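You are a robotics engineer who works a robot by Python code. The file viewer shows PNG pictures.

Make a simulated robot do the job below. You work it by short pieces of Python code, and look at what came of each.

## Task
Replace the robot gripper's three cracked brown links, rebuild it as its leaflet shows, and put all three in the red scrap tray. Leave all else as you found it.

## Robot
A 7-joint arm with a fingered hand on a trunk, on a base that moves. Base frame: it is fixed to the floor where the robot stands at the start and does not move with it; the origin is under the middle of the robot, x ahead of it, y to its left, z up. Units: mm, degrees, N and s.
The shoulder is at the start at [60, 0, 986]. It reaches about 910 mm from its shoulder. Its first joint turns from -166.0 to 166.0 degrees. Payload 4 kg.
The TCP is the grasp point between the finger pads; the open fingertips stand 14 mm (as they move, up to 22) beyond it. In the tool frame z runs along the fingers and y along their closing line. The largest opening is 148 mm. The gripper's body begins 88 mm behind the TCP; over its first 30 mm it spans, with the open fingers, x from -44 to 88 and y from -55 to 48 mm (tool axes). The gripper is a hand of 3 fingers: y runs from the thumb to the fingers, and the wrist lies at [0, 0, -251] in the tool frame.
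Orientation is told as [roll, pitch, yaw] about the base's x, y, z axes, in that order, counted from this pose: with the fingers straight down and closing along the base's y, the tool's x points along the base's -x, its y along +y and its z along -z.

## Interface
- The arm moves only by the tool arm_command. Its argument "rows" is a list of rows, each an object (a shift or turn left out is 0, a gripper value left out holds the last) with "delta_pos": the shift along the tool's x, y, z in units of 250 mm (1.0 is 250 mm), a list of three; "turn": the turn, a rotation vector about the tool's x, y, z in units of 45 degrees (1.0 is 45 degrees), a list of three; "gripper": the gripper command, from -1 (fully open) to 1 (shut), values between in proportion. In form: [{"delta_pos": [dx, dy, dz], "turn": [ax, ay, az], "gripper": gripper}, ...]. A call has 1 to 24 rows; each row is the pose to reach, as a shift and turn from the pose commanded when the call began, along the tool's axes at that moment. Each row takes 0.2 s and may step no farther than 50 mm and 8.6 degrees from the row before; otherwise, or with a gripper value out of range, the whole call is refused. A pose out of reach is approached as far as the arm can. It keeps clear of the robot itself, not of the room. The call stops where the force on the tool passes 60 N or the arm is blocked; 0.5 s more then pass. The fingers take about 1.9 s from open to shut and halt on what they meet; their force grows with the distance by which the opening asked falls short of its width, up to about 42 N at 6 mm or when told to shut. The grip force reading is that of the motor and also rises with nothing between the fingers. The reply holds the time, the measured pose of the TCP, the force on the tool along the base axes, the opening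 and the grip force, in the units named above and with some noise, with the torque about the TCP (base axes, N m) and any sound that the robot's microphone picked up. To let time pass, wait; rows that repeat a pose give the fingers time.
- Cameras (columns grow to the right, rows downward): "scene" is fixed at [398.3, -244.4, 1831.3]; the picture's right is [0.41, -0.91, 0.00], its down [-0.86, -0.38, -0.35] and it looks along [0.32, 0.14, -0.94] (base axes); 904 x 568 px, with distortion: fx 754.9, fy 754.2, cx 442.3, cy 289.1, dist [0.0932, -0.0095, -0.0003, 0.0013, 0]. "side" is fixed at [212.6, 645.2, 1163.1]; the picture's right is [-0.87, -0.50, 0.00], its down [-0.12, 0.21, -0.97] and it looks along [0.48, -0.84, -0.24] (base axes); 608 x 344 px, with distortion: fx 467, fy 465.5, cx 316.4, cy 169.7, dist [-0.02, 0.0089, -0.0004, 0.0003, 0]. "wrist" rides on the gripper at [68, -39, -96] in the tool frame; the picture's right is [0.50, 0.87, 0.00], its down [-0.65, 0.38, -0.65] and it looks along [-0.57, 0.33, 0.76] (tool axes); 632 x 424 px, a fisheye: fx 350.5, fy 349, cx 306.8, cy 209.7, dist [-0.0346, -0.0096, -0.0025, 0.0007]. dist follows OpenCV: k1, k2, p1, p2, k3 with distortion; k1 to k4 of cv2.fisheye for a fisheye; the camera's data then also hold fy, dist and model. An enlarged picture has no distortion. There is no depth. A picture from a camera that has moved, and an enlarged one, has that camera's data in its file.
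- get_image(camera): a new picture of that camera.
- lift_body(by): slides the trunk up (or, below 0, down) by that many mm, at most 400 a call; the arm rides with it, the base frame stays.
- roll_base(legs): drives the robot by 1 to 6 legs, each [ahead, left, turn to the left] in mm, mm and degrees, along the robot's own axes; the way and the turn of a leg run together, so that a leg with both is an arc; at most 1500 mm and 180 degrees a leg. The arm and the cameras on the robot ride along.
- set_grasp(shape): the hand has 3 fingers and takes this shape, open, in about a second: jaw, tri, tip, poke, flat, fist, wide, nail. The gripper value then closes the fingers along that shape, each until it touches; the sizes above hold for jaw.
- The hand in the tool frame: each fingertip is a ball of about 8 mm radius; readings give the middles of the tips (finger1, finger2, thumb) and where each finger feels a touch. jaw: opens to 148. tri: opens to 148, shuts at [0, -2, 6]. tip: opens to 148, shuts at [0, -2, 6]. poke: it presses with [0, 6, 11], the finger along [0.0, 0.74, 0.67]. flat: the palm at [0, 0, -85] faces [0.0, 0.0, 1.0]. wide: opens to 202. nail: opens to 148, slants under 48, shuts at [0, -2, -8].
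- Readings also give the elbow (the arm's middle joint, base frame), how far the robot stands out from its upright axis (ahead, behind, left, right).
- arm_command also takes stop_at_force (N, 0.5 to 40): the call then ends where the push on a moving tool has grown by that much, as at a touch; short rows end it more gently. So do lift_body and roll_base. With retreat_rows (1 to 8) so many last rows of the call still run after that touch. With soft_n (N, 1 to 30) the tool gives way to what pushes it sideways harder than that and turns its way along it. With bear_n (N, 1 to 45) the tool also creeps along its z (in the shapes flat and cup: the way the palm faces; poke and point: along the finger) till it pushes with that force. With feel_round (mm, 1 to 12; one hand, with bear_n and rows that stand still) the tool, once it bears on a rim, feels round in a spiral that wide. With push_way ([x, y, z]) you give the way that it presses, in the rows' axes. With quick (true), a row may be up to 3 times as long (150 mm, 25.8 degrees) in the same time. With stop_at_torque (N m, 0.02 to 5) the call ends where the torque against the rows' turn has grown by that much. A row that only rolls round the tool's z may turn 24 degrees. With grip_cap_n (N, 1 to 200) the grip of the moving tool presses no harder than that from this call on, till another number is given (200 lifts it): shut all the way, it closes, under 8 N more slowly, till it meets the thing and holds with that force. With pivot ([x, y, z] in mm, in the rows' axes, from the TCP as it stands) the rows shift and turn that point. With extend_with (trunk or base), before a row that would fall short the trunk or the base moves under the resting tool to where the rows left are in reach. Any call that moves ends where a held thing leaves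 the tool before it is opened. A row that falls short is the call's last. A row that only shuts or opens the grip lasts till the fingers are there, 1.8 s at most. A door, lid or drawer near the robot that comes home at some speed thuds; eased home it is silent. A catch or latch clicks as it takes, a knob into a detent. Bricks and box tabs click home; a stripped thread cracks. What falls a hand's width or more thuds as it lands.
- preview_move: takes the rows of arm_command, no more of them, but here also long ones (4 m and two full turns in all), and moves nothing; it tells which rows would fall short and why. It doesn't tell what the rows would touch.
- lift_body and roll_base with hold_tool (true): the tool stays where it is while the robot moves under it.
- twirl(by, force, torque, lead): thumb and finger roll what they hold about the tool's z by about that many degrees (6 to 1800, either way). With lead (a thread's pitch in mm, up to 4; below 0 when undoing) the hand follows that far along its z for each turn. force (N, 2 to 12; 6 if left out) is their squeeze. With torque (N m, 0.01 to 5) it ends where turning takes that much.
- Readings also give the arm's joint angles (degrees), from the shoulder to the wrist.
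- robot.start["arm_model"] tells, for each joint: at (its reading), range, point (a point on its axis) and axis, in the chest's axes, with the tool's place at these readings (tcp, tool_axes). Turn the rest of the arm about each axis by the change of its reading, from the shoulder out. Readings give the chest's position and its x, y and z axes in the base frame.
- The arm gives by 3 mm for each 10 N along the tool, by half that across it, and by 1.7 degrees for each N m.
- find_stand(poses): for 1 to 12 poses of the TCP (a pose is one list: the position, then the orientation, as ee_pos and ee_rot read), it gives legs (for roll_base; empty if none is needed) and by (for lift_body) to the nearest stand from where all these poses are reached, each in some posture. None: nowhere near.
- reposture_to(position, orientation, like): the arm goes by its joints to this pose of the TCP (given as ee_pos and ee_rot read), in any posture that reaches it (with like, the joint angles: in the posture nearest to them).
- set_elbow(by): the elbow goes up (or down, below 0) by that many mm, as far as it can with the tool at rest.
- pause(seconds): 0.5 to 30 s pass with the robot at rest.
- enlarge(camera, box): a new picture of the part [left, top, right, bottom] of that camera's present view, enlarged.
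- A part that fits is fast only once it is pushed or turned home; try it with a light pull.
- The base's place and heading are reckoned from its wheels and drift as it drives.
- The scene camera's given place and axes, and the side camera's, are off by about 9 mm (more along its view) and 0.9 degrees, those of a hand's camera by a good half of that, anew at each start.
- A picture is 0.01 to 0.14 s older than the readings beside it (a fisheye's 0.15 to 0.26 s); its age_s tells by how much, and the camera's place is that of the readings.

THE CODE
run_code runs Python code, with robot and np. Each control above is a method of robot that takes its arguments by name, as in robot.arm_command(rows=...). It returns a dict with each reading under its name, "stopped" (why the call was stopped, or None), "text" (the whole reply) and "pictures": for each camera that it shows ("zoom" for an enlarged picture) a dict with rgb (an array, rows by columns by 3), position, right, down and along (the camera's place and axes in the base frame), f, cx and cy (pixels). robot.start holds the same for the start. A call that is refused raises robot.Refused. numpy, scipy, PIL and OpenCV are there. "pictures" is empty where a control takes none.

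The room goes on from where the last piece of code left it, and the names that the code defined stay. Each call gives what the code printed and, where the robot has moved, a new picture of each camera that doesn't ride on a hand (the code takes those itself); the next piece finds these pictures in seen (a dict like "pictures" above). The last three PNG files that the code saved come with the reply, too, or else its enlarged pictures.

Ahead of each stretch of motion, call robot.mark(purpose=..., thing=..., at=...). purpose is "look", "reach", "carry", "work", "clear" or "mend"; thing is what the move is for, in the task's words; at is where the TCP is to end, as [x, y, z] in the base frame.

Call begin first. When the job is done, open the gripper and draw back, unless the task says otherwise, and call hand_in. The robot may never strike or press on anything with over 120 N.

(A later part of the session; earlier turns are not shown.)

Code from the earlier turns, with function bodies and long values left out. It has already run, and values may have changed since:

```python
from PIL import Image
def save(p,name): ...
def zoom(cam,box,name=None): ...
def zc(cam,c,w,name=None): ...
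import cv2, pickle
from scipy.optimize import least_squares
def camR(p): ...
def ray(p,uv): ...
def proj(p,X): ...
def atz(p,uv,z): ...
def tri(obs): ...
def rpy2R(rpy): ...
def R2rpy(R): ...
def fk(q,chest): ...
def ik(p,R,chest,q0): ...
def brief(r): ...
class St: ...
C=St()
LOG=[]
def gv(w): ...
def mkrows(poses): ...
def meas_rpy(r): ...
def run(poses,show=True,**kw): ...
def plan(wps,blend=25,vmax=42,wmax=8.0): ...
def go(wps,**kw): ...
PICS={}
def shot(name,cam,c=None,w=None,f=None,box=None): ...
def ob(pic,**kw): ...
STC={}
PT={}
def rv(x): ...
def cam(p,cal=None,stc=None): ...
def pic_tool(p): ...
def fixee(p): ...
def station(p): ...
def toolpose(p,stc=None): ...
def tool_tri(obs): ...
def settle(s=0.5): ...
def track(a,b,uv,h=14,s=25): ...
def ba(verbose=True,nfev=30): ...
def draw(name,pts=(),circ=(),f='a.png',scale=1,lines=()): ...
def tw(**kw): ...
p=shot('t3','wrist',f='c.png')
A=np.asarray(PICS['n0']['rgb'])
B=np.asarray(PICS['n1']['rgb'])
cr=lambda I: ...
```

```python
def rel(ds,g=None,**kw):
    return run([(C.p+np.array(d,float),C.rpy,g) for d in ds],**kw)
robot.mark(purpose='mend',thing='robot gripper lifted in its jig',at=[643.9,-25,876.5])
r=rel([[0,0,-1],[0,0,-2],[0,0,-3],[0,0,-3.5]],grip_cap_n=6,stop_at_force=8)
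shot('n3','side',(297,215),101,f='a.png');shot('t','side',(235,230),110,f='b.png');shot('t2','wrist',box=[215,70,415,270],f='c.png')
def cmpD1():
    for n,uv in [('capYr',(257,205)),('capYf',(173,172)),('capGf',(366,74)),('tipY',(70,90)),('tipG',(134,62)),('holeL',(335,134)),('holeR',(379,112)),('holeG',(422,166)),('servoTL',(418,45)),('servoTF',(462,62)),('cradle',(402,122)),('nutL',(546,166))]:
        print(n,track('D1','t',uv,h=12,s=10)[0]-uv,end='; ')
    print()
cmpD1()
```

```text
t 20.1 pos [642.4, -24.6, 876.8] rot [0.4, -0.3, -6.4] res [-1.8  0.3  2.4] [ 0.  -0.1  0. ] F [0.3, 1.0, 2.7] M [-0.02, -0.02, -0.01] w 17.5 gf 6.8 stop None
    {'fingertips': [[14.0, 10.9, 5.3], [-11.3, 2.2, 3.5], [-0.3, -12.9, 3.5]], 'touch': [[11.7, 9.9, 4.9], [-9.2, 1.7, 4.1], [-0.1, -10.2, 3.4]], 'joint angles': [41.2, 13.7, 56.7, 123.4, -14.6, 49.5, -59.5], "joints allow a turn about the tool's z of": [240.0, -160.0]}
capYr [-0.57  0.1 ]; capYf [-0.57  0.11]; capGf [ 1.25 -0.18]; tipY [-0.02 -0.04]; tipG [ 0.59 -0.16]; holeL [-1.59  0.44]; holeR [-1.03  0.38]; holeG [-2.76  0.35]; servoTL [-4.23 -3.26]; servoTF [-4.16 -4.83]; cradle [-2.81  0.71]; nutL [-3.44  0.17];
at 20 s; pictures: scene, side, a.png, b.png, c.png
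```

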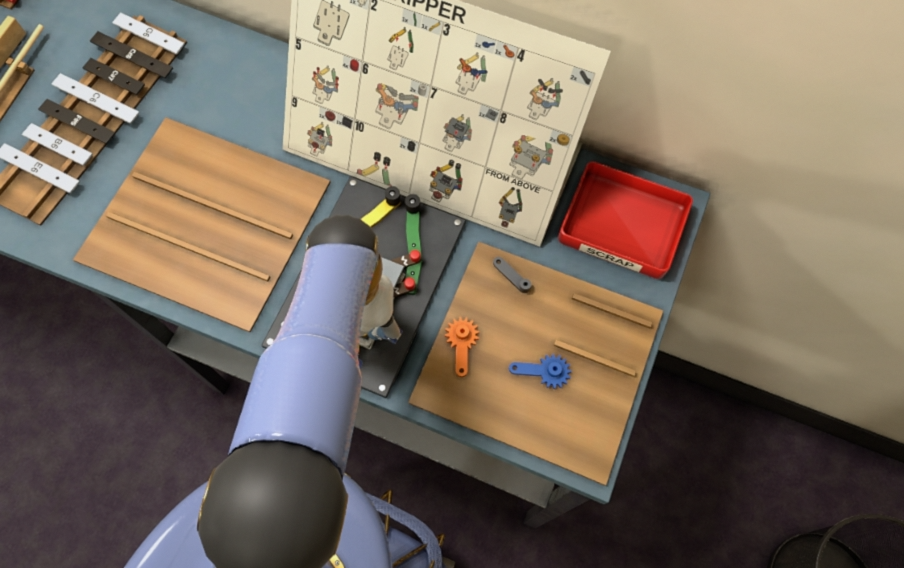

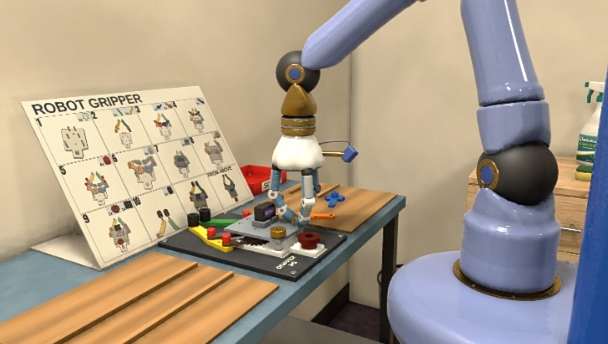

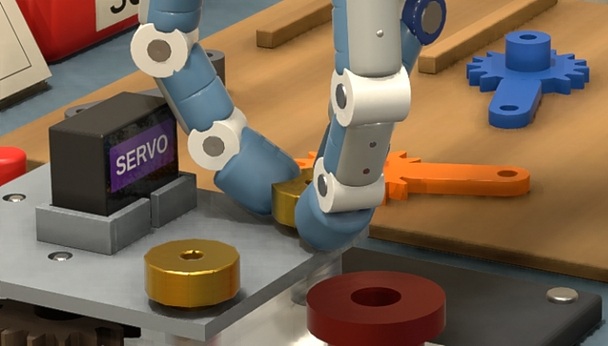

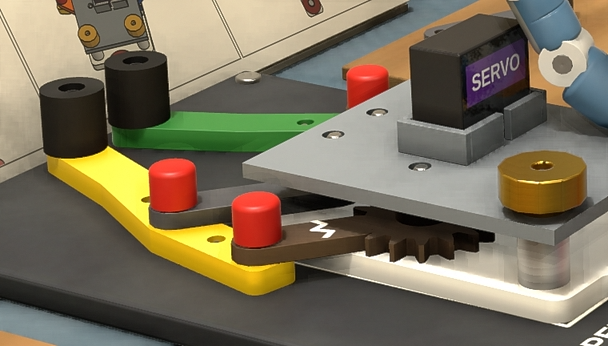

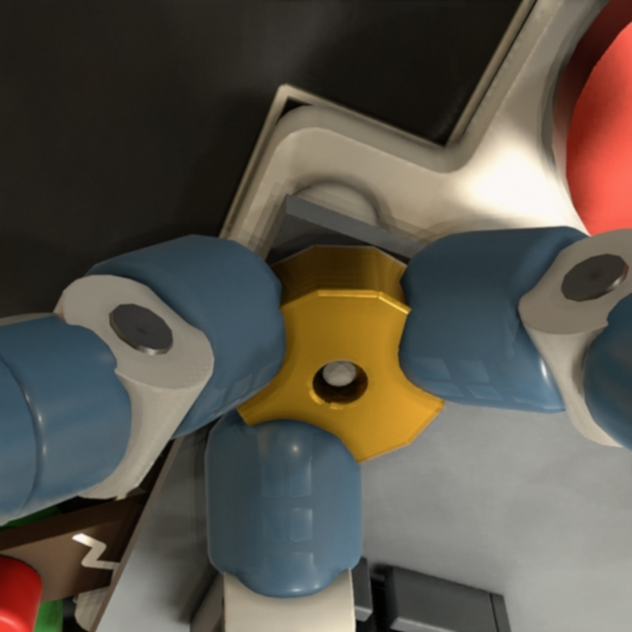

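```python
def T(*o):
    X,e=tri([(cam(o[i]),o[i+1]) for i in range(0,len(o),2)]);return X,e
for n,o in [('sFL',('S1',(335,366),'D1',(416,43),'w1b',(366,222))),('sFR',('S1',(495,426),'D1',(486,15),'w1b',(206,226))),('sRR',('S1',(461,502),'D1',(533,26),'w1b',(204,165))),('sRL',('S1',(300,439),'D1',(465,62),'w1b',(375,159))),
 ('cRL',('S1',(290,483),'D1',(470,137))),('cRR',('S1',(480,559),'D1',(549,93),'w1b',(184,97))),]:
    print(n,*T(*o))
print(atz(cam('S1'),(526,459),872.5),atz(cam('D1'),(400,120),872.5))
print(PT['pFL']-PT['pRL'],PT['pFL']-PT['pFR'],PT['rFL']-PT['rRL'])
```

```text
sFL [700.99  23.29 898.42] [0.45, 0.69, 0.77]
sFR [702.88 -15.58 896.9 ] [0.66, 0.42, 0.44]
sRR [684.47 -16.73 895.89] [0.26, 0.17, 0.18]
sRL [683.01  22.88 895.64] [0.2, 0.21, 0.27]
cRL [679.43  26.4  872.36] [0.29, 0.29]
cRR [681.22 -20.47 871.88] [0.22, 0.08, 0.24]
[707.23 -19.47 872.5 ] [707.4   25.54 872.5 ]
[117.7    3.82   0.26] [-2.84 91.48 -0.05] [269.06   9.72  -0.01]
at 20 s; pictures: none, as the robot has not moved
```

```python
C.p=np.array([643.0,-24.8,876.0])
nut=np.array([641.0,-23.6,876.0]);d0=C.p-nut;rp0=C.rpy.copy()
robot.mark(purpose='work',thing='right thumb nut',at=[642,-22,877])
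ps=[(nut+rv([0,0,a])@d0+[0,0,0.7*a/36.4],np.array([0.4,-0.2,0])*(1-a/36.4)+[0,0,rp0[2]+a],None) for a in (4,11,18,25,32,36.4)]
r=run(ps)
robot.mark(purpose='clear',thing='right thumb nut',at=[642,-22,900])
r=run([(C.p,C.rpy,gv(42))])
robot.mark(purpose='reach',thing='servo',at=[693,3,892])
r=go([dict(p=C.p+[0,0,42],v=20),dict(p=[690,3,935],yaw=2,v=22)],blend=18)
r=robot.set_grasp(shape='jaw');C.last=r;C.g=-1;LOG.append(dict(r=r['text']));print(r['ee_pos'],r['fingertips'])
shot('w4','wrist',f='a.png');shot('t','side',(235,230),110,f='b.png');cmpD1()
```

```text
t 21.6 pos [643.2, -24.1, 876.7] rot [0.1, 0.1, 30.1] res [-0.12 -0.72  0.  ] [0.1 0.1 0.1] F [-0.3, 0.9, 2.3] M [0.02, 0.01, -0.05] w 17.4 gf 5.9 stop None
    {'fingertips': [[13.7, 10.9, 4.9], [-13.5, 3.0, 4.3], [-0.3, -12.9, 3.5]], 'touch': [[12.2, 9.7, 5.6], [-9.8, 2.7, 3.7], [-0.7, -10.4, 4.5]], 'joint angles': [46.0, 17.0, 63.7, 122.8, -19.5, 51.3, -90.9], "joints allow a turn about the tool's z of": [280.0, -120.0]}
t 23.2 pos [641.7, -24.1, 876.3] rot [0.1, 0.1, 30.2] res [-1.62 -0.72 -0.4 ] [0.1 0.1 0.2] F [0.2, -0.4, -0.3] M [0.01, 0.0, 0.01] w 41.9 gf 0.1 stop None
    {'mean force': [-0.22, -0.04, 1.19], 'fingertips': [[25.1, 14.5, 6.0], [-25.2, 14.2, 6.4], [0.3, -28.7, 6.0]], 'touch': [None, [-24.6, 13.7, 15.2], None], 'joint angles': [46.0, 17.1, 63.7, 122.9, -19.6, 51.1, -90.9], "joints allow a turn about the tool's z of": [280.0, -120.0]}
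t 24.9 pos [689.2, 4.8, 934.1] rot [-0.1, 0.3, 2.2] res [-0.8  1.8 -0.9] [-0.1  0.3  0.2] F [0.0, -0.4, 0.5] M [-0.03, 0.0, -0.01] w 42.0 gf 0.1 stop None
    {'fingertips': [[25.1, 14.5, 6.0], [-25.2, 14.2, 6.4], [0.3, -28.7, 6.0]], 'joint angles': [34.7, 18.6, 57.1, 107.3, -17.4, 63.7, -63.2], "joints allow a turn about the tool's z of": [250.0, -150.0]}
[689.0, 4.7, 934.1] [[69.7, 39.6, 6.0], [-69.7, 40.0, 5.8], [0.4, -81.2, 6.1]]
capYr [-0.51  0.1 ]; capYf [-0.59  0.11]; capGf [ 1.3 -0.2]; tipY [ 0.02 -0.02]; tipG [ 0.55 -0.15]; holeL [-1.89 -0.22]; holeR [-1.53 -0.21]; holeG [-2.88 -0.03]; servoTL [-3.9  -3.01]; servoTF [-3.89 -3.51]; cradle [-2.94  0.28]; nutL [-3.49  0.06];
at 26 s; pictures: scene, side, a.png, b.png
```

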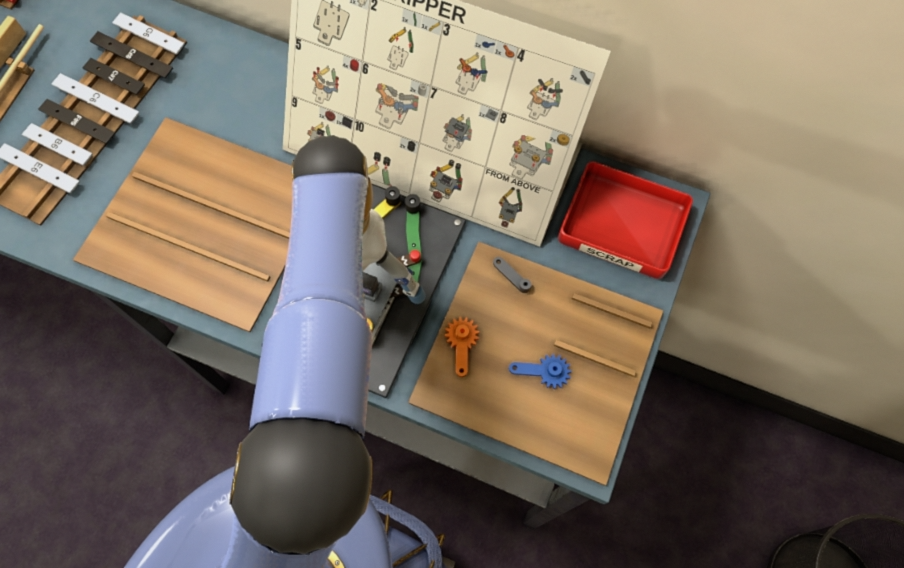

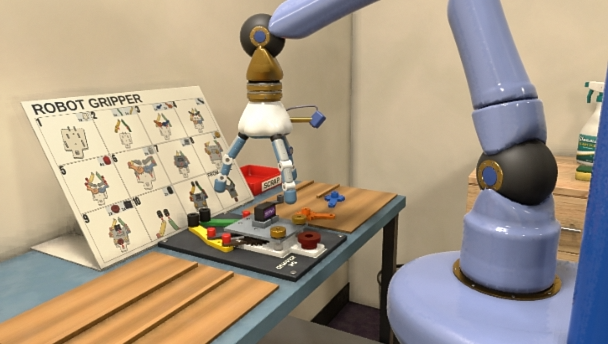

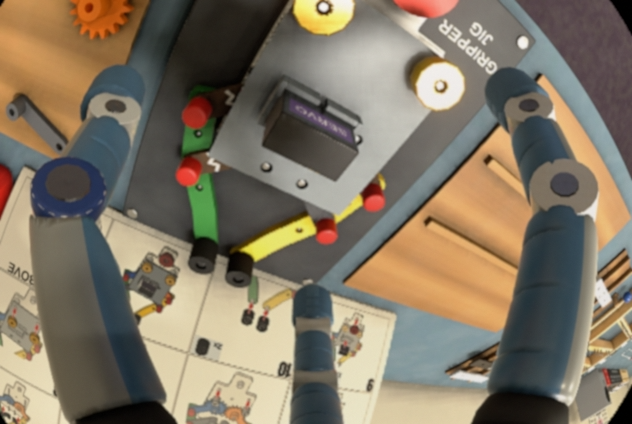

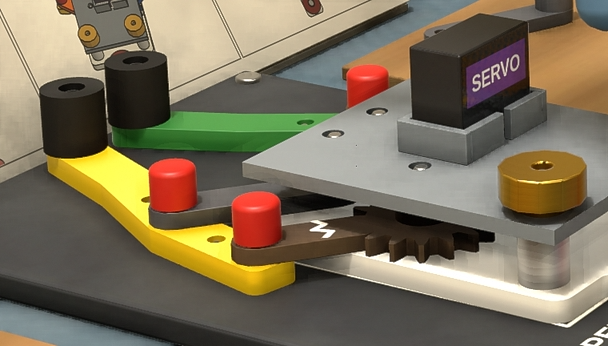

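```python
def rays(c,uv):
    uv=np.asarray(uv,float).reshape(-1,2)
    if c.get('dist') is not None and np.any(c.get('dist')):
        K=np.array([[c['f'],0,c['cx']],[0,c.get('fy',c['f']),c['cy']],[0,0,1.]])
        n=(cv2.fisheye.undistortPoints if 'fish' in str(c.get('model')) else cv2.undistortPoints)(uv[:,None,:],K,np.array(c['dist'],float))[:,0]
    else: n=np.c_[(uv[:,0]-c['cx'])/c['f'],(uv[:,1]-c['cy'])/c.get('fy',c['f'])]
    return np.c_[n,np.ones(len(n))]@camR(c)
def ortho(name,ctr,half,ppm=10,c=None,yaw=0):
    """top view of the plane z=ctr[2]; up is +x, left is +y"""
    c=c or cam(name);n=int(2*half*ppm)+1;g=(np.arange(n)-(n-1)/2)/ppm
    V,U=np.meshgrid(g,g,indexing='ij');X=np.array(ctr)+np.c_[-V.ravel(),-U.ravel(),np.zeros(n*n)]@rv([0,0,yaw]).T
    uv=proj(c,X).astype('float32').reshape(n,n,2)
    return cv2.remap(np.asarray(PICS[name]['rgb']).astype('uint8'),uv[...,0],uv[...,1],cv2.INTER_CUBIC,borderValue=0)
def gray(I): return cv2.cvtColor(I,cv2.COLOR_RGB2GRAY).astype('float32')
def peak(M):
    j,i=np.unravel_index(M.argmax(),M.shape)
    sub=lambda m,k:0 if k in(0,len(m)-1) else 0.5*(m[k-1]-m[k+1])/(m[k-1]-2*m[k]+m[k+1])
    return i+sub(M[j],i),j+sub(M[:,i],j),M.max()
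REF={}
def setref(n,pic,uv,z=None,half=6):
    z=PT[n][2] if z is None else z
    X=atz(cam(pic),uv,z)
    if n not in PT: PT[n]=X
    REF[n]=(ortho(pic,X,half,8),half)
def locate(name,n,search=4):
    Tm,half=REF[n];I=ortho(name,PT[n],half+search,8)
    i,j,q=peak(cv2.matchTemplate(gray(I),gray(Tm),cv2.TM_CCOEFF_NORMED))
    X=PT[n]+np.array([-(j-search*8)/8,-(i-search*8)/8,0])
    return proj(cam(name),X),q,X
def wfull():
    return shot('_wf','wrist')
def wz(name,X,w=106,f=None):
    c=cam(PICS['_wf']);uv=proj(c,X)
    x0=np.clip(uv[0]-w/2,0,632-w);y0=np.clip(uv[1]-w/2,0,424-w)
    return shot(name,'wrist',box=[x0,y0,x0+w,y0+w],f=f)
FULL={'scene':dict(robot.start['pictures']['scene'],cam='scene'),'side':dict(robot.start['pictures']['side'],cam='side')}
def fz(name,camn,X,w=None,f=None):
    w=w or {'scene':150,'side':101}[camn];uv=proj(cam(FULL[camn]),X);W_,H_={'scene':(904,568),'side':(608,344)}[camn];h=w*H_/W_
    uv=[np.clip(uv[0],w/2,W_-w/2),np.clip(uv[1],h/2,H_-h/2)]
    return shot(name,camn,uv,w,f=f)
for n,o in [('oRL',('S2',(177,281),'D7',(172,160),'w1a',(365,272))),('oEL',('S2',(186,510),'D7',(371,159),'w1a',(311,93))),('oRR',('S2',(542,430),'w1a',(76,282))),('oER',('S7',(170,273),'w1a',(163,99),'D7',(435,106)))]:
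    print(n,*T(*o))
wfull();wz('w4a',[693,3,885],w=150,f='a.png');wz('w4b',[600,65,832],w=130,f='b.png');fz('s4','scene',[693,3,885],f='c.png')
```

```text
oRL [623.21  55.62 832.2 ] [0.2, 0.08, 0.28]
oEL [575.62  27.87 832.33] [0.16, 0.39, 0.53]
oRR [626.64 -36.93 830.92] [0.16, 0.16]
oER [577.52 -12.99 832.09] [0.27, 0.18, 0.19]
at 26 s; pictures: a.png, b.png, c.png
```

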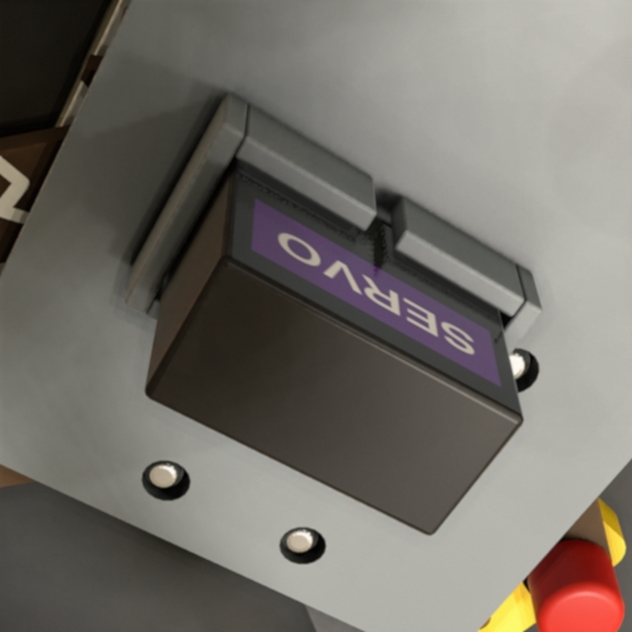

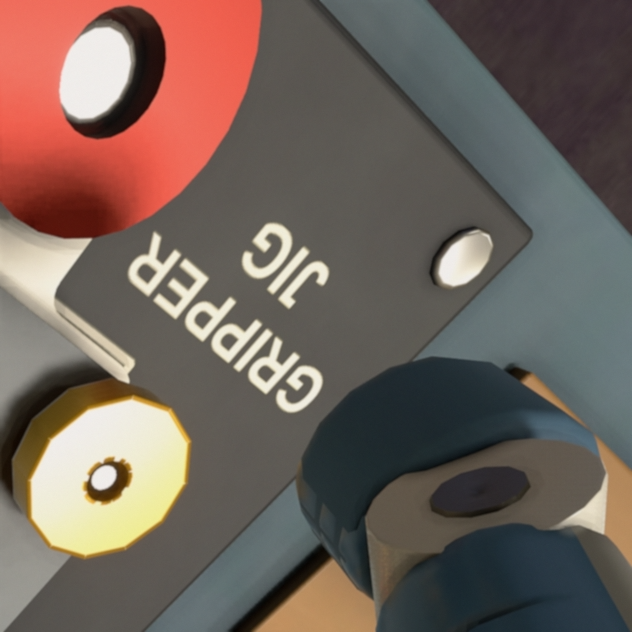

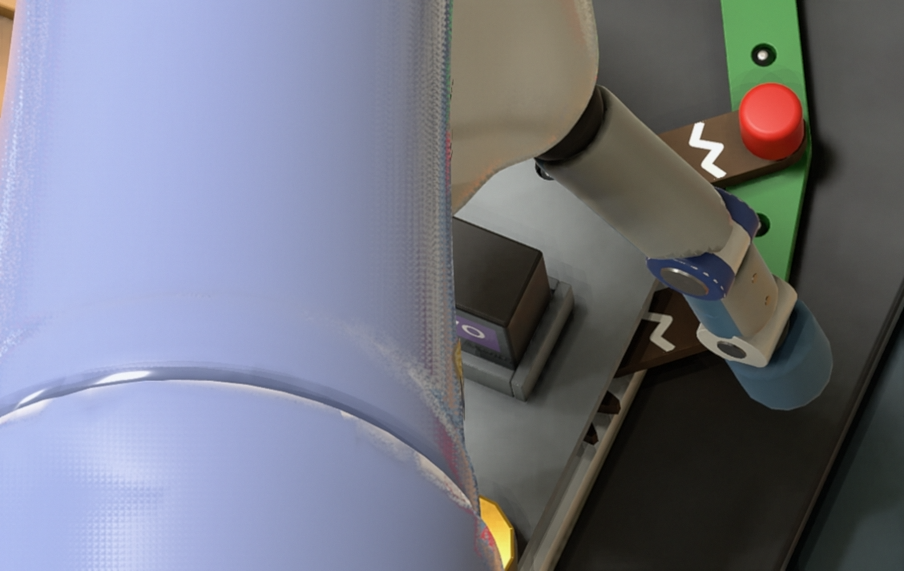

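```python
ZJ=832.2
setref('txtG','S2',(45,305),ZJ,8);setref('txtR','S2',(170,338),ZJ,8);setref('txtJ','S2',(88,365),ZJ,8)
setref('rFL','S6',(79,90));setref('rFR','S6',(709,328));setref('rRR','S7',(435,362));setref('rRL','w1a',(539,105))
setref('tipY','S6',(314,151),half=9);setref('tipG','S6',(436,197),half=9)
setref('orHole','S3',(221,378),half=9);setref('blHole','S3',(541,361),half=9);setref('grHole','S4',(323,204),half=9)
setref('orHub','S3',(225,139),half=7);setref('blHub','S3',(783,364),half=7);setref('grHub','S4',(486,339),half=6)
setref('flange','S2',(293,418),half=9)
setref('mLfr','S5',(729,190),half=8);setref('mLrr','S5',(541,548),half=8)
FIX=['txtG','txtR','txtJ','rFL','rFR','rRR','rRL','tipY','tipG','orHole','blHole','grHole','orHub','blHub','grHub']
def fix(names=None,extra=(),qmin=0.72,verbose=True,apply=True):
    p=wfull();s=p['st'];STC.pop(s,None);c=cam(p);got=[]
    for n in (names or FIX):
        d=camR(c)@(PT[n]-c['position']);uv=proj(c,PT[n])
        if d[2]<0.45*np.linalg.norm(d) or not(22<uv[0]<610 and 18<uv[1]<406) or np.linalg.norm(d)>420: continue
        nm='f%d_%s'%(s,n);wz(nm,PT[n]);uv,q,X=locate(nm,n,5)
        if q>qmin: got.append((nm,n,uv,q))
    got+=[(a,b,np.array(c_,float),1.) for a,b,c_ in extra]
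    def f(x):
        res=[]
        for nm,n,uv,q in got:
            cc=cam(nm,None,{s:x});o,d=ray(cc,uv);v=PT[n]-o;res+=list(np.cross(d,v)/(0.12+np.linalg.norm(v)*0.0008))
        return np.r_[res,x[:3]/1.5,x[3:]/0.08]
    so=least_squares(f,np.zeros(6),loss='soft_l1');STC[s]=so.x;a,R=toolpose(p)
    if verbose:
        print('fix',a,R2rpy(R),'cmd',C.p,C.rpy,'corr',so.x)
        print('   ',[(n,round(float(q),2),(atz(cam(nm),uv,PT[n][2])-PT[n])[:2].round(1).tolist()) for nm,n,uv,q in got])
    FIXLOG.append((s,got))
    if apply and len(got)>=2: C.p=a.copy()
    return a,R
FIXLOG=[]
a,R=fix()
print([atz(cam('w4a'),uv,897.6) for uv in [(229,260),(522,420),(432,533),(147,391)]])
print([atz(cam('w4a'),uv,862.5) for uv in [(166,481),(303,545)]])
print(T('w4a',(229,260),'s4',(510,325)),T('w4a',(147,391),'s4',(541,251)))
```

```text
fix [688.85   2.04 935.68] [-0.11  0.14  2.45] cmd [690.   3. 935.] [0. 0. 2.] corr [ 0.46 -1.61  1.2  -0.02 -0.05  0.04]
    [('txtG', 1.0, [0.1, 0.0]), ('txtR', 0.99, [0.2, -0.0]), ('txtJ', 0.99, [0.1, -0.0]), ('rFL', 0.93, [0.1, -0.1]), ('rFR', 0.93, [0.0, -0.1]), ('rRL', 0.98, [-0.5, 0.4]), ('tipY', 0.77, [-0.2, 0.3]), ('tipG', 0.81, [-0.3, -0.3])]
[array([685.55, -14.93, 897.6 ]), array([684.39,  23.58, 897.6 ]), array([703.14,  24.25, 897.6 ]), array([704.25, -14.87, 897.6 ])]
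[array([736.42,   1.7 , 862.5 ]), array([735.55,  25.64, 862.5 ])]
(array([687.93, -14.19, 891.45]), [0.5, 0.5]) (array([704.44, -14.68, 897.37]), [0.15, 0.15])
at 26 s; pictures: 116_zoom.png, 117_zoom.png, 118_zoom.png
```

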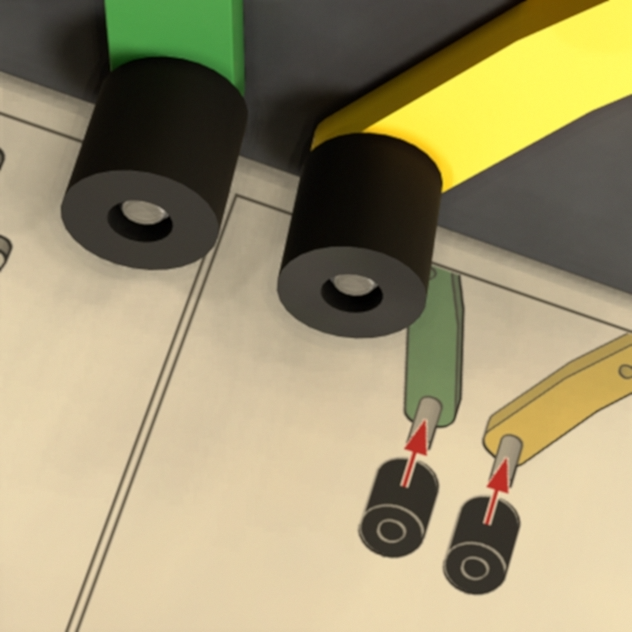

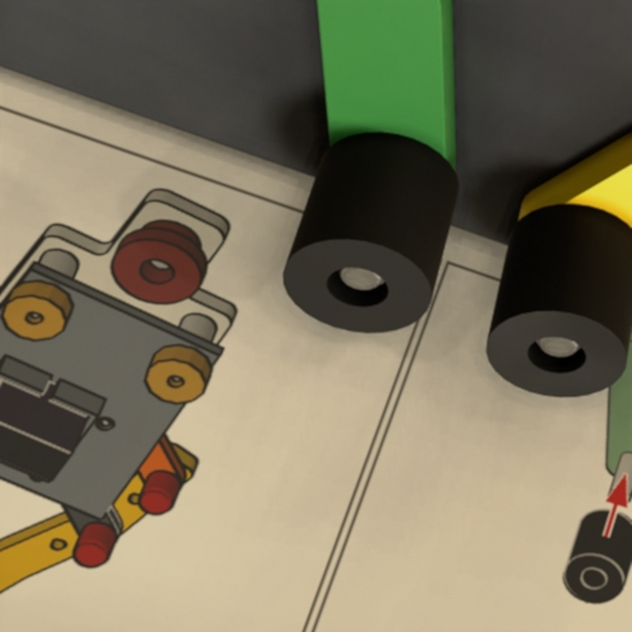

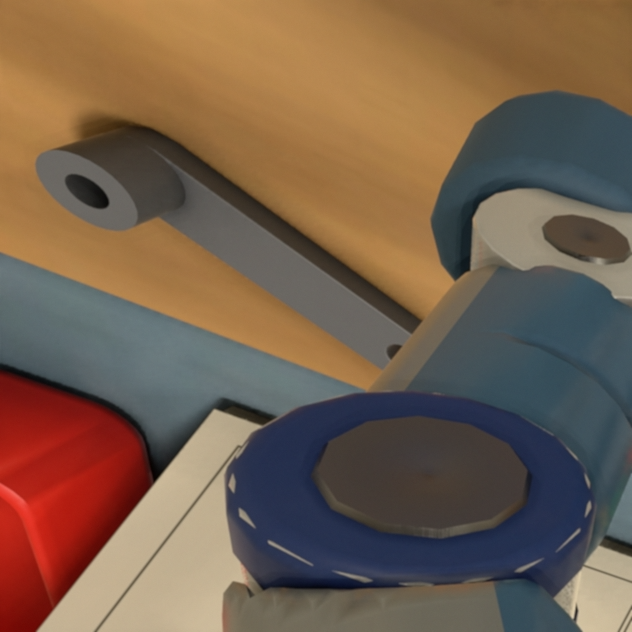

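```python
C.rpy=R2rpy(R)*0.5+C.rpy*0.5
r=go([dict(p=[694.4,-0.5,914],yaw=1.7,w=60,v=10),dict(p=[694.4,-0.5,893],w=44,v=8)],blend=6)
shot('t','side',(266,205),101,f='a.png')
r=run([(C.p,C.rpy,1.0)],grip_cap_n=6)
shot('sv0','side',(266,205),101,f='b.png');wfull();shot('sv0w','wrist',box=[215,70,415,270],f='c.png')
```

```text
t 28.5 pos [695.5, 0.6, 892.0] rot [-0.1, 0.2, 1.8] res [ 1.1  1.1 -1. ] [-0.1  0.2  0.1] F [0.9, 0.5, -0.7] M [-0.04, 0.02, -0.01] w 45.8 gf 2.2 stop None
    {'fingertips': [[24.9, 14.5, 5.9], [-23.9, 13.7, 6.1], [-0.1, -32.1, 5.9]], 'joint angles': [31.5, 23.2, 53.7, 110.1, -22.0, 57.8, -59.8], "joints allow a turn about the tool's z of": [250.0, -150.0]}
t 30.1 pos [695.6, -0.8, 891.4] rot [-0.2, 0.2, 1.8] res [ 1.2 -0.3 -1.6] [-0.2  0.2  0.1] F [-0.1, -2.8, -0.2] M [-0.06, -0.01, -0.02] w 19.9 gf 6.0 stop None
    {'mean force': [-0.14, -0.97, 0.11], 'fingertips': [[17.0, 9.8, 6.3], [-15.7, 7.7, 6.4], [0.2, -19.2, 7.1]], 'touch': [[11.1, 9.0, 5.4], [-9.4, 7.0, 5.5], [-1.1, -14.9, 6.8]], 'joint angles': [31.5, 23.2, 53.6, 110.2, -22.0, 57.8, -59.8], "joints allow a turn about the tool's z of": [250.0, -150.0]}
at 30 s; pictures: scene, side, a.png, b.png, c.png
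```

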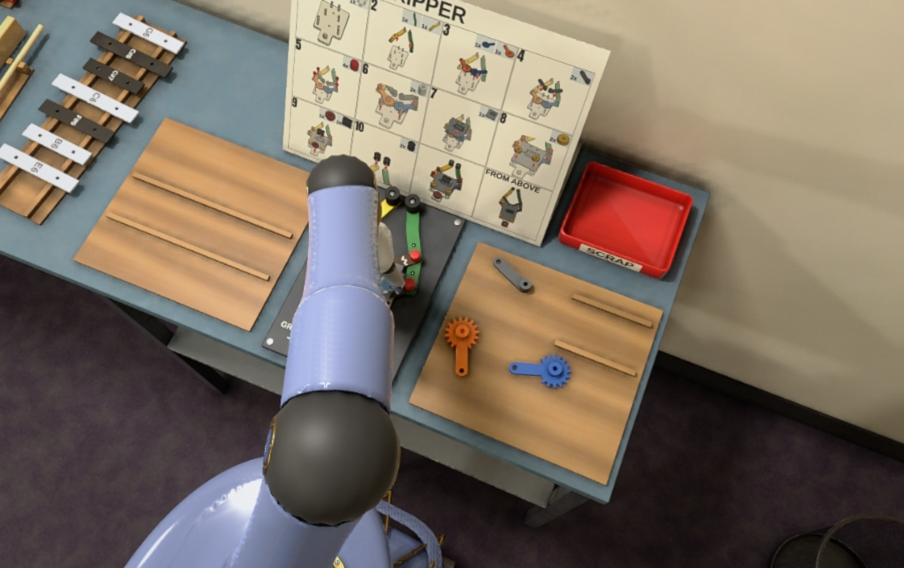

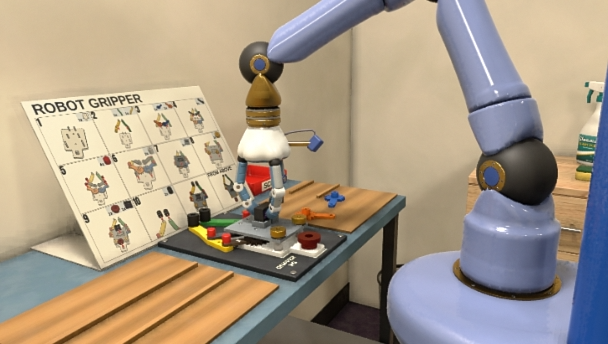

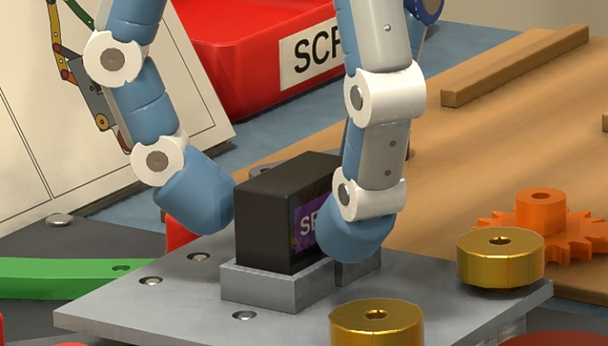

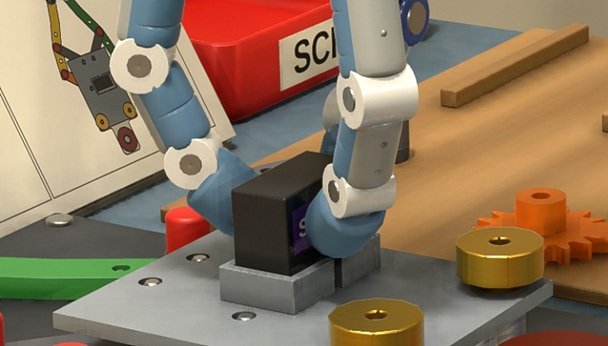

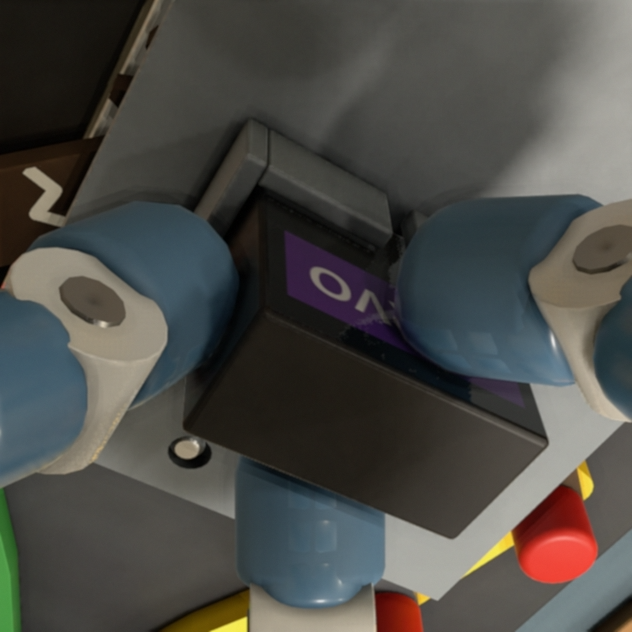

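```python
SV_pick=(C.p.copy(),C.rpy.copy())
robot.mark(purpose='carry',thing='servo',at=[790,250,863])
r=rel([[0,0,1],[0,0,2.5],[0,0,4]],stop_at_force=3)
shot('sv1','side',(266,205),101,f='a.png');shot('sv1w','wrist',box=[215,70,415,270],f='b.png')
for n,uv in [('nutR',(500,241)),('holeL',(151,281)),('holeG',(244,316)),('servo',(236,188)),('cradle',(222,268))]:
    print(n,track('sv0','sv1',uv,h=10,s=18)[0]-uv)
```

```text
t 31.0 pos [695.2, 0.3, 894.2] rot [-0.2, 0.2, 1.9] res [ 0.8  0.8 -2.8] [-0.2  0.2  0.2] F [0.1, -0.8, -0.2] M [-0.04, 0.0, 0.0] w 20.3 gf 6.1 stop None
    {'fingertips': [[15.2, 8.9, 5.0], [-13.0, 7.1, 4.7], [0.1, -17.3, 4.3]], 'touch': [[10.4, 9.4, 5.1], [-8.9, 7.1, 4.9], [-0.7, -13.2, 6.0]], 'joint angles': [31.7, 22.8, 53.9, 110.0, -21.6, 58.3, -60.1], "joints allow a turn about the tool's z of": [250.0, -150.0]}
nutR [-0.22 -0.26]
holeL [-0.42  0.01]
holeG [ 0.05 -0.02]
servo [-2.93 -3.72]
cradle [ 0.07 -0.14]
at 31 s; pictures: scene, side, a.png, b.png
```

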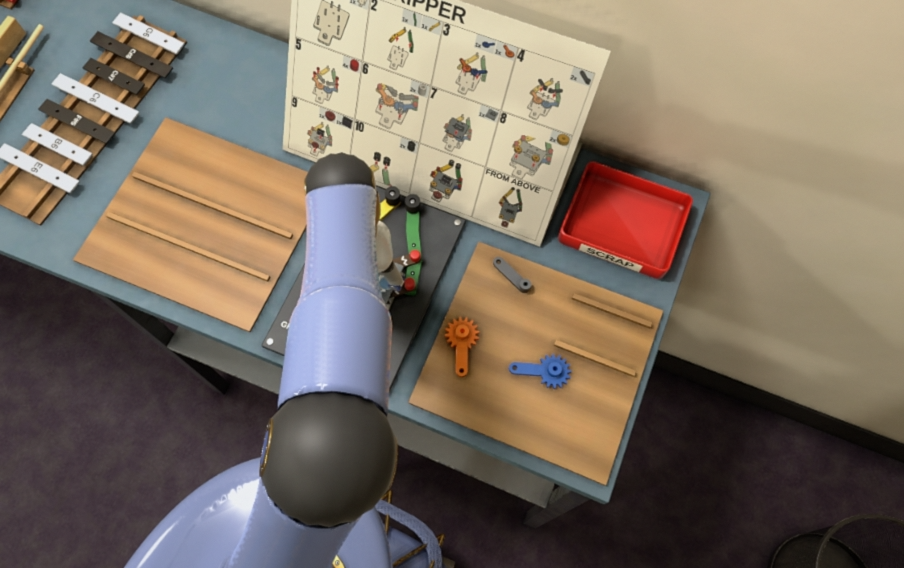

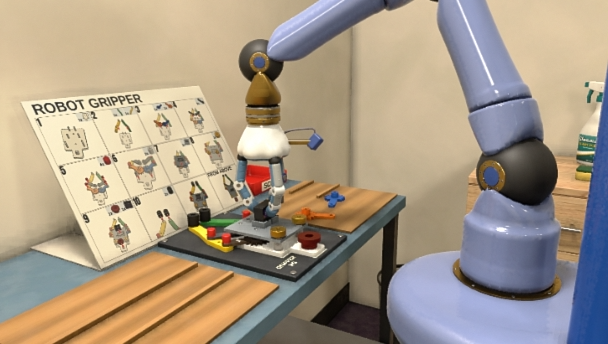

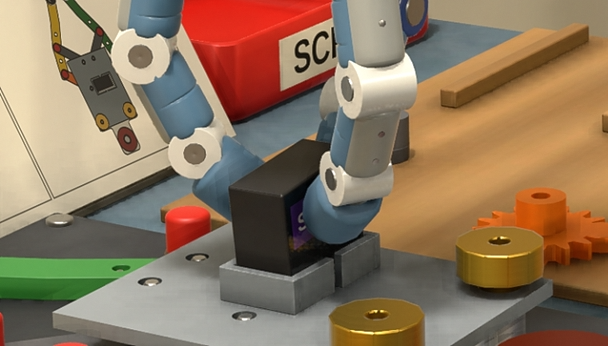

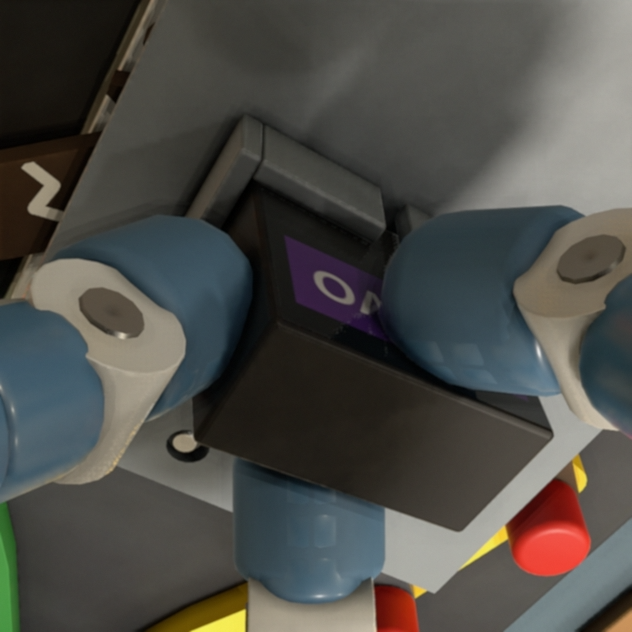

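```python
print([atz(cam('S5'),uv,826.7) for uv in [(345,46),(729,190),(541,548),(133,380)]])
print(T('S5',(638,320),'D4',(399,168)),T('S5',(584,420),'D4',(471,187)),[atz(cam('S5'),uv,833.5) for uv in [(270,177),(210,271)]])
robot.mark(purpose='carry',thing='servo',at=[790,290,856])
r=go([dict(p=C.p+[0,0,14],v=7,b=3),dict(p=C.p+[0,0,40],v=20,b=20),dict(p=[790,290,925],b=35),dict(p=[790,290,866],v=20)])
fz('t','side',[790,290,850],f='a.png');shot('t2','wrist',box=[215,70,415,270],f='b.png')
```

```text
[array([829.01, 415.77, 826.7 ]), array([839.34, 137.63, 826.7 ]), array([581.94, 127.2 , 826.7 ]), array([571.84, 405.82, 826.7 ])]
(array([732.39, 143.13, 834.13]), [0.52, 0.52]) (array([660.66, 140.6 , 834.36]), [0.73, 0.73]) [array([723.47, 402.58, 833.5 ]), array([651.89, 400.1 , 833.5 ])]
t 34.5 pos [788.6, 289.7, 863.8] rot [0.0, 0.0, 1.9] res [-1.4 -0.3 -2.2] [0.  0.  0.2] F [0.7, -0.2, -0.9] M [0.01, -0.03, -0.04] w 18.5 gf 5.9 stop None
    {'fingertips': [[15.2, 8.9, 5.0], [-13.0, 7.1, 4.7], [0.0, -16.3, 6.2]], 'touch': [[10.6, 9.0, 4.2], [-8.8, 8.1, 6.5], [-0.1, -12.2, 6.2]], 'joint angles': [-22.1, 60.2, 41.9, 47.1, -35.8, 82.3, -40.2], "joints allow a turn about the tool's z of": [230.0, -140.0]}
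at 34 s; pictures: scene, side, a.png, b.png
```

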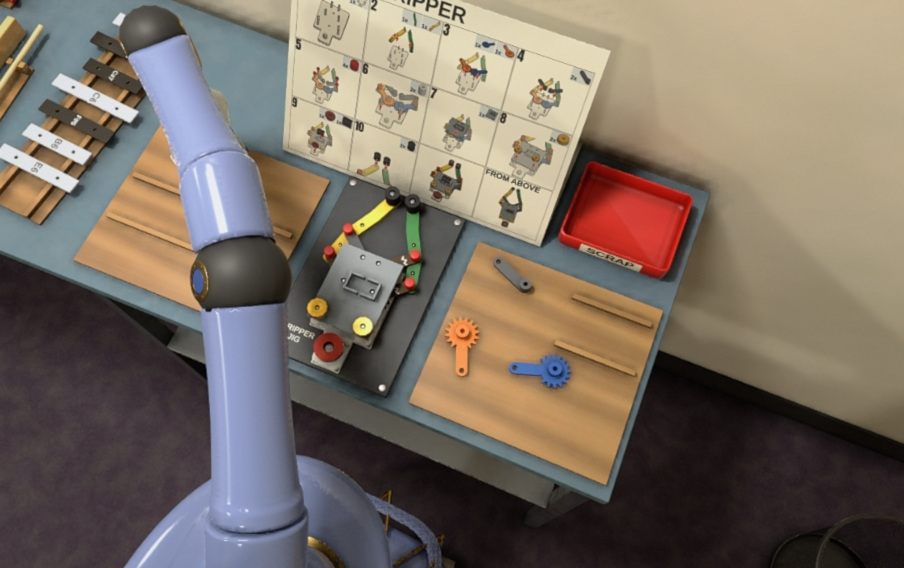

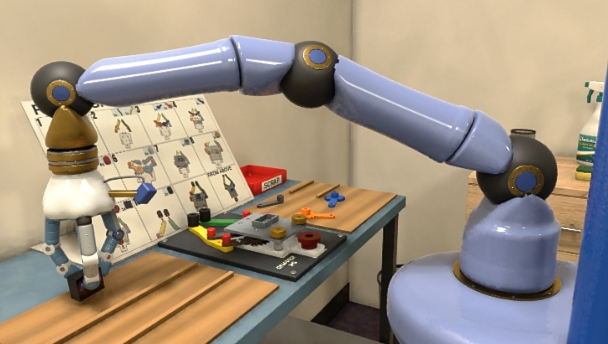

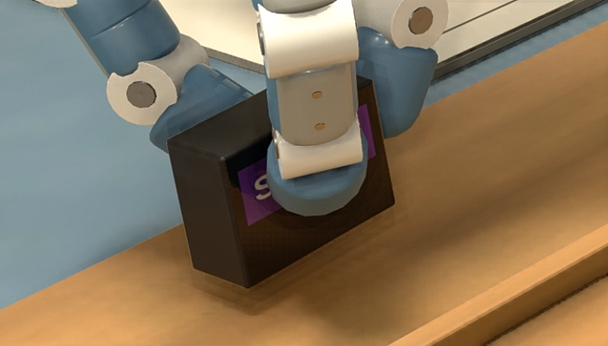

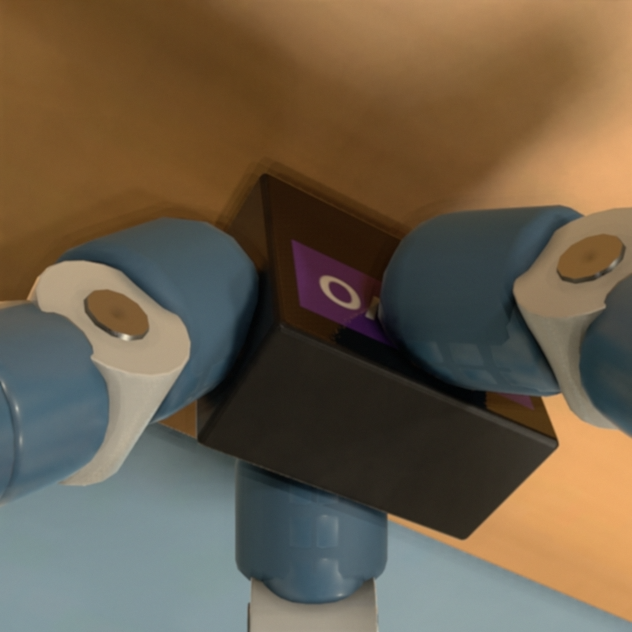

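```python
r=rel([[0,0,-4],[0,0,-7],[0,0,-9],[0,0,-11],[0,0,-13]],stop_at_force=2)
fz('t','side',[790,290,850],f='a.png')
shot('S8','scene',(370,265),150,f='b.png');shot('S9','scene',(355,325),150,f='c.png');shot('D8','side',(235,230),110);shot('D9','side',(290,235),110)
```

```text
t 35.9 pos [789.9, 292.1, 855.6] rot [0.1, 0.1, 1.9] res [-0.1  2.1  2.6] [0.1 0.1 0.2] F [-0.2, 0.4, 0.0] M [-0.02, 0.02, 0.0] w 18.5 gf 6.4 stop stopped in row 5: the force on the tool changed by as much as was asked; the commanded pose now lies on the row's line, as far along as the tool got
    {'fingertips': [[15.2, 8.9, 5.0], [-13.0, 7.1, 4.7], [0.0, -16.3, 6.2]], 'touch': [[10.8, 8.8, 5.4], [-9.0, 8.0, 6.2], [-0.5, -13.2, 6.5]], 'joint angles': [-22.2, 60.9, 41.6, 47.3, -35.9, 81.4, -40.1], "joints allow a turn about the tool's z of": [230.0, -140.0], 'stopped in row 5': "the force on the tool changed by as much as was asked; the commanded pose now lies on the row's line, as far along as the tool got"}
at 36 s; pictures: scene, side, a.png, b.png, c.png
```

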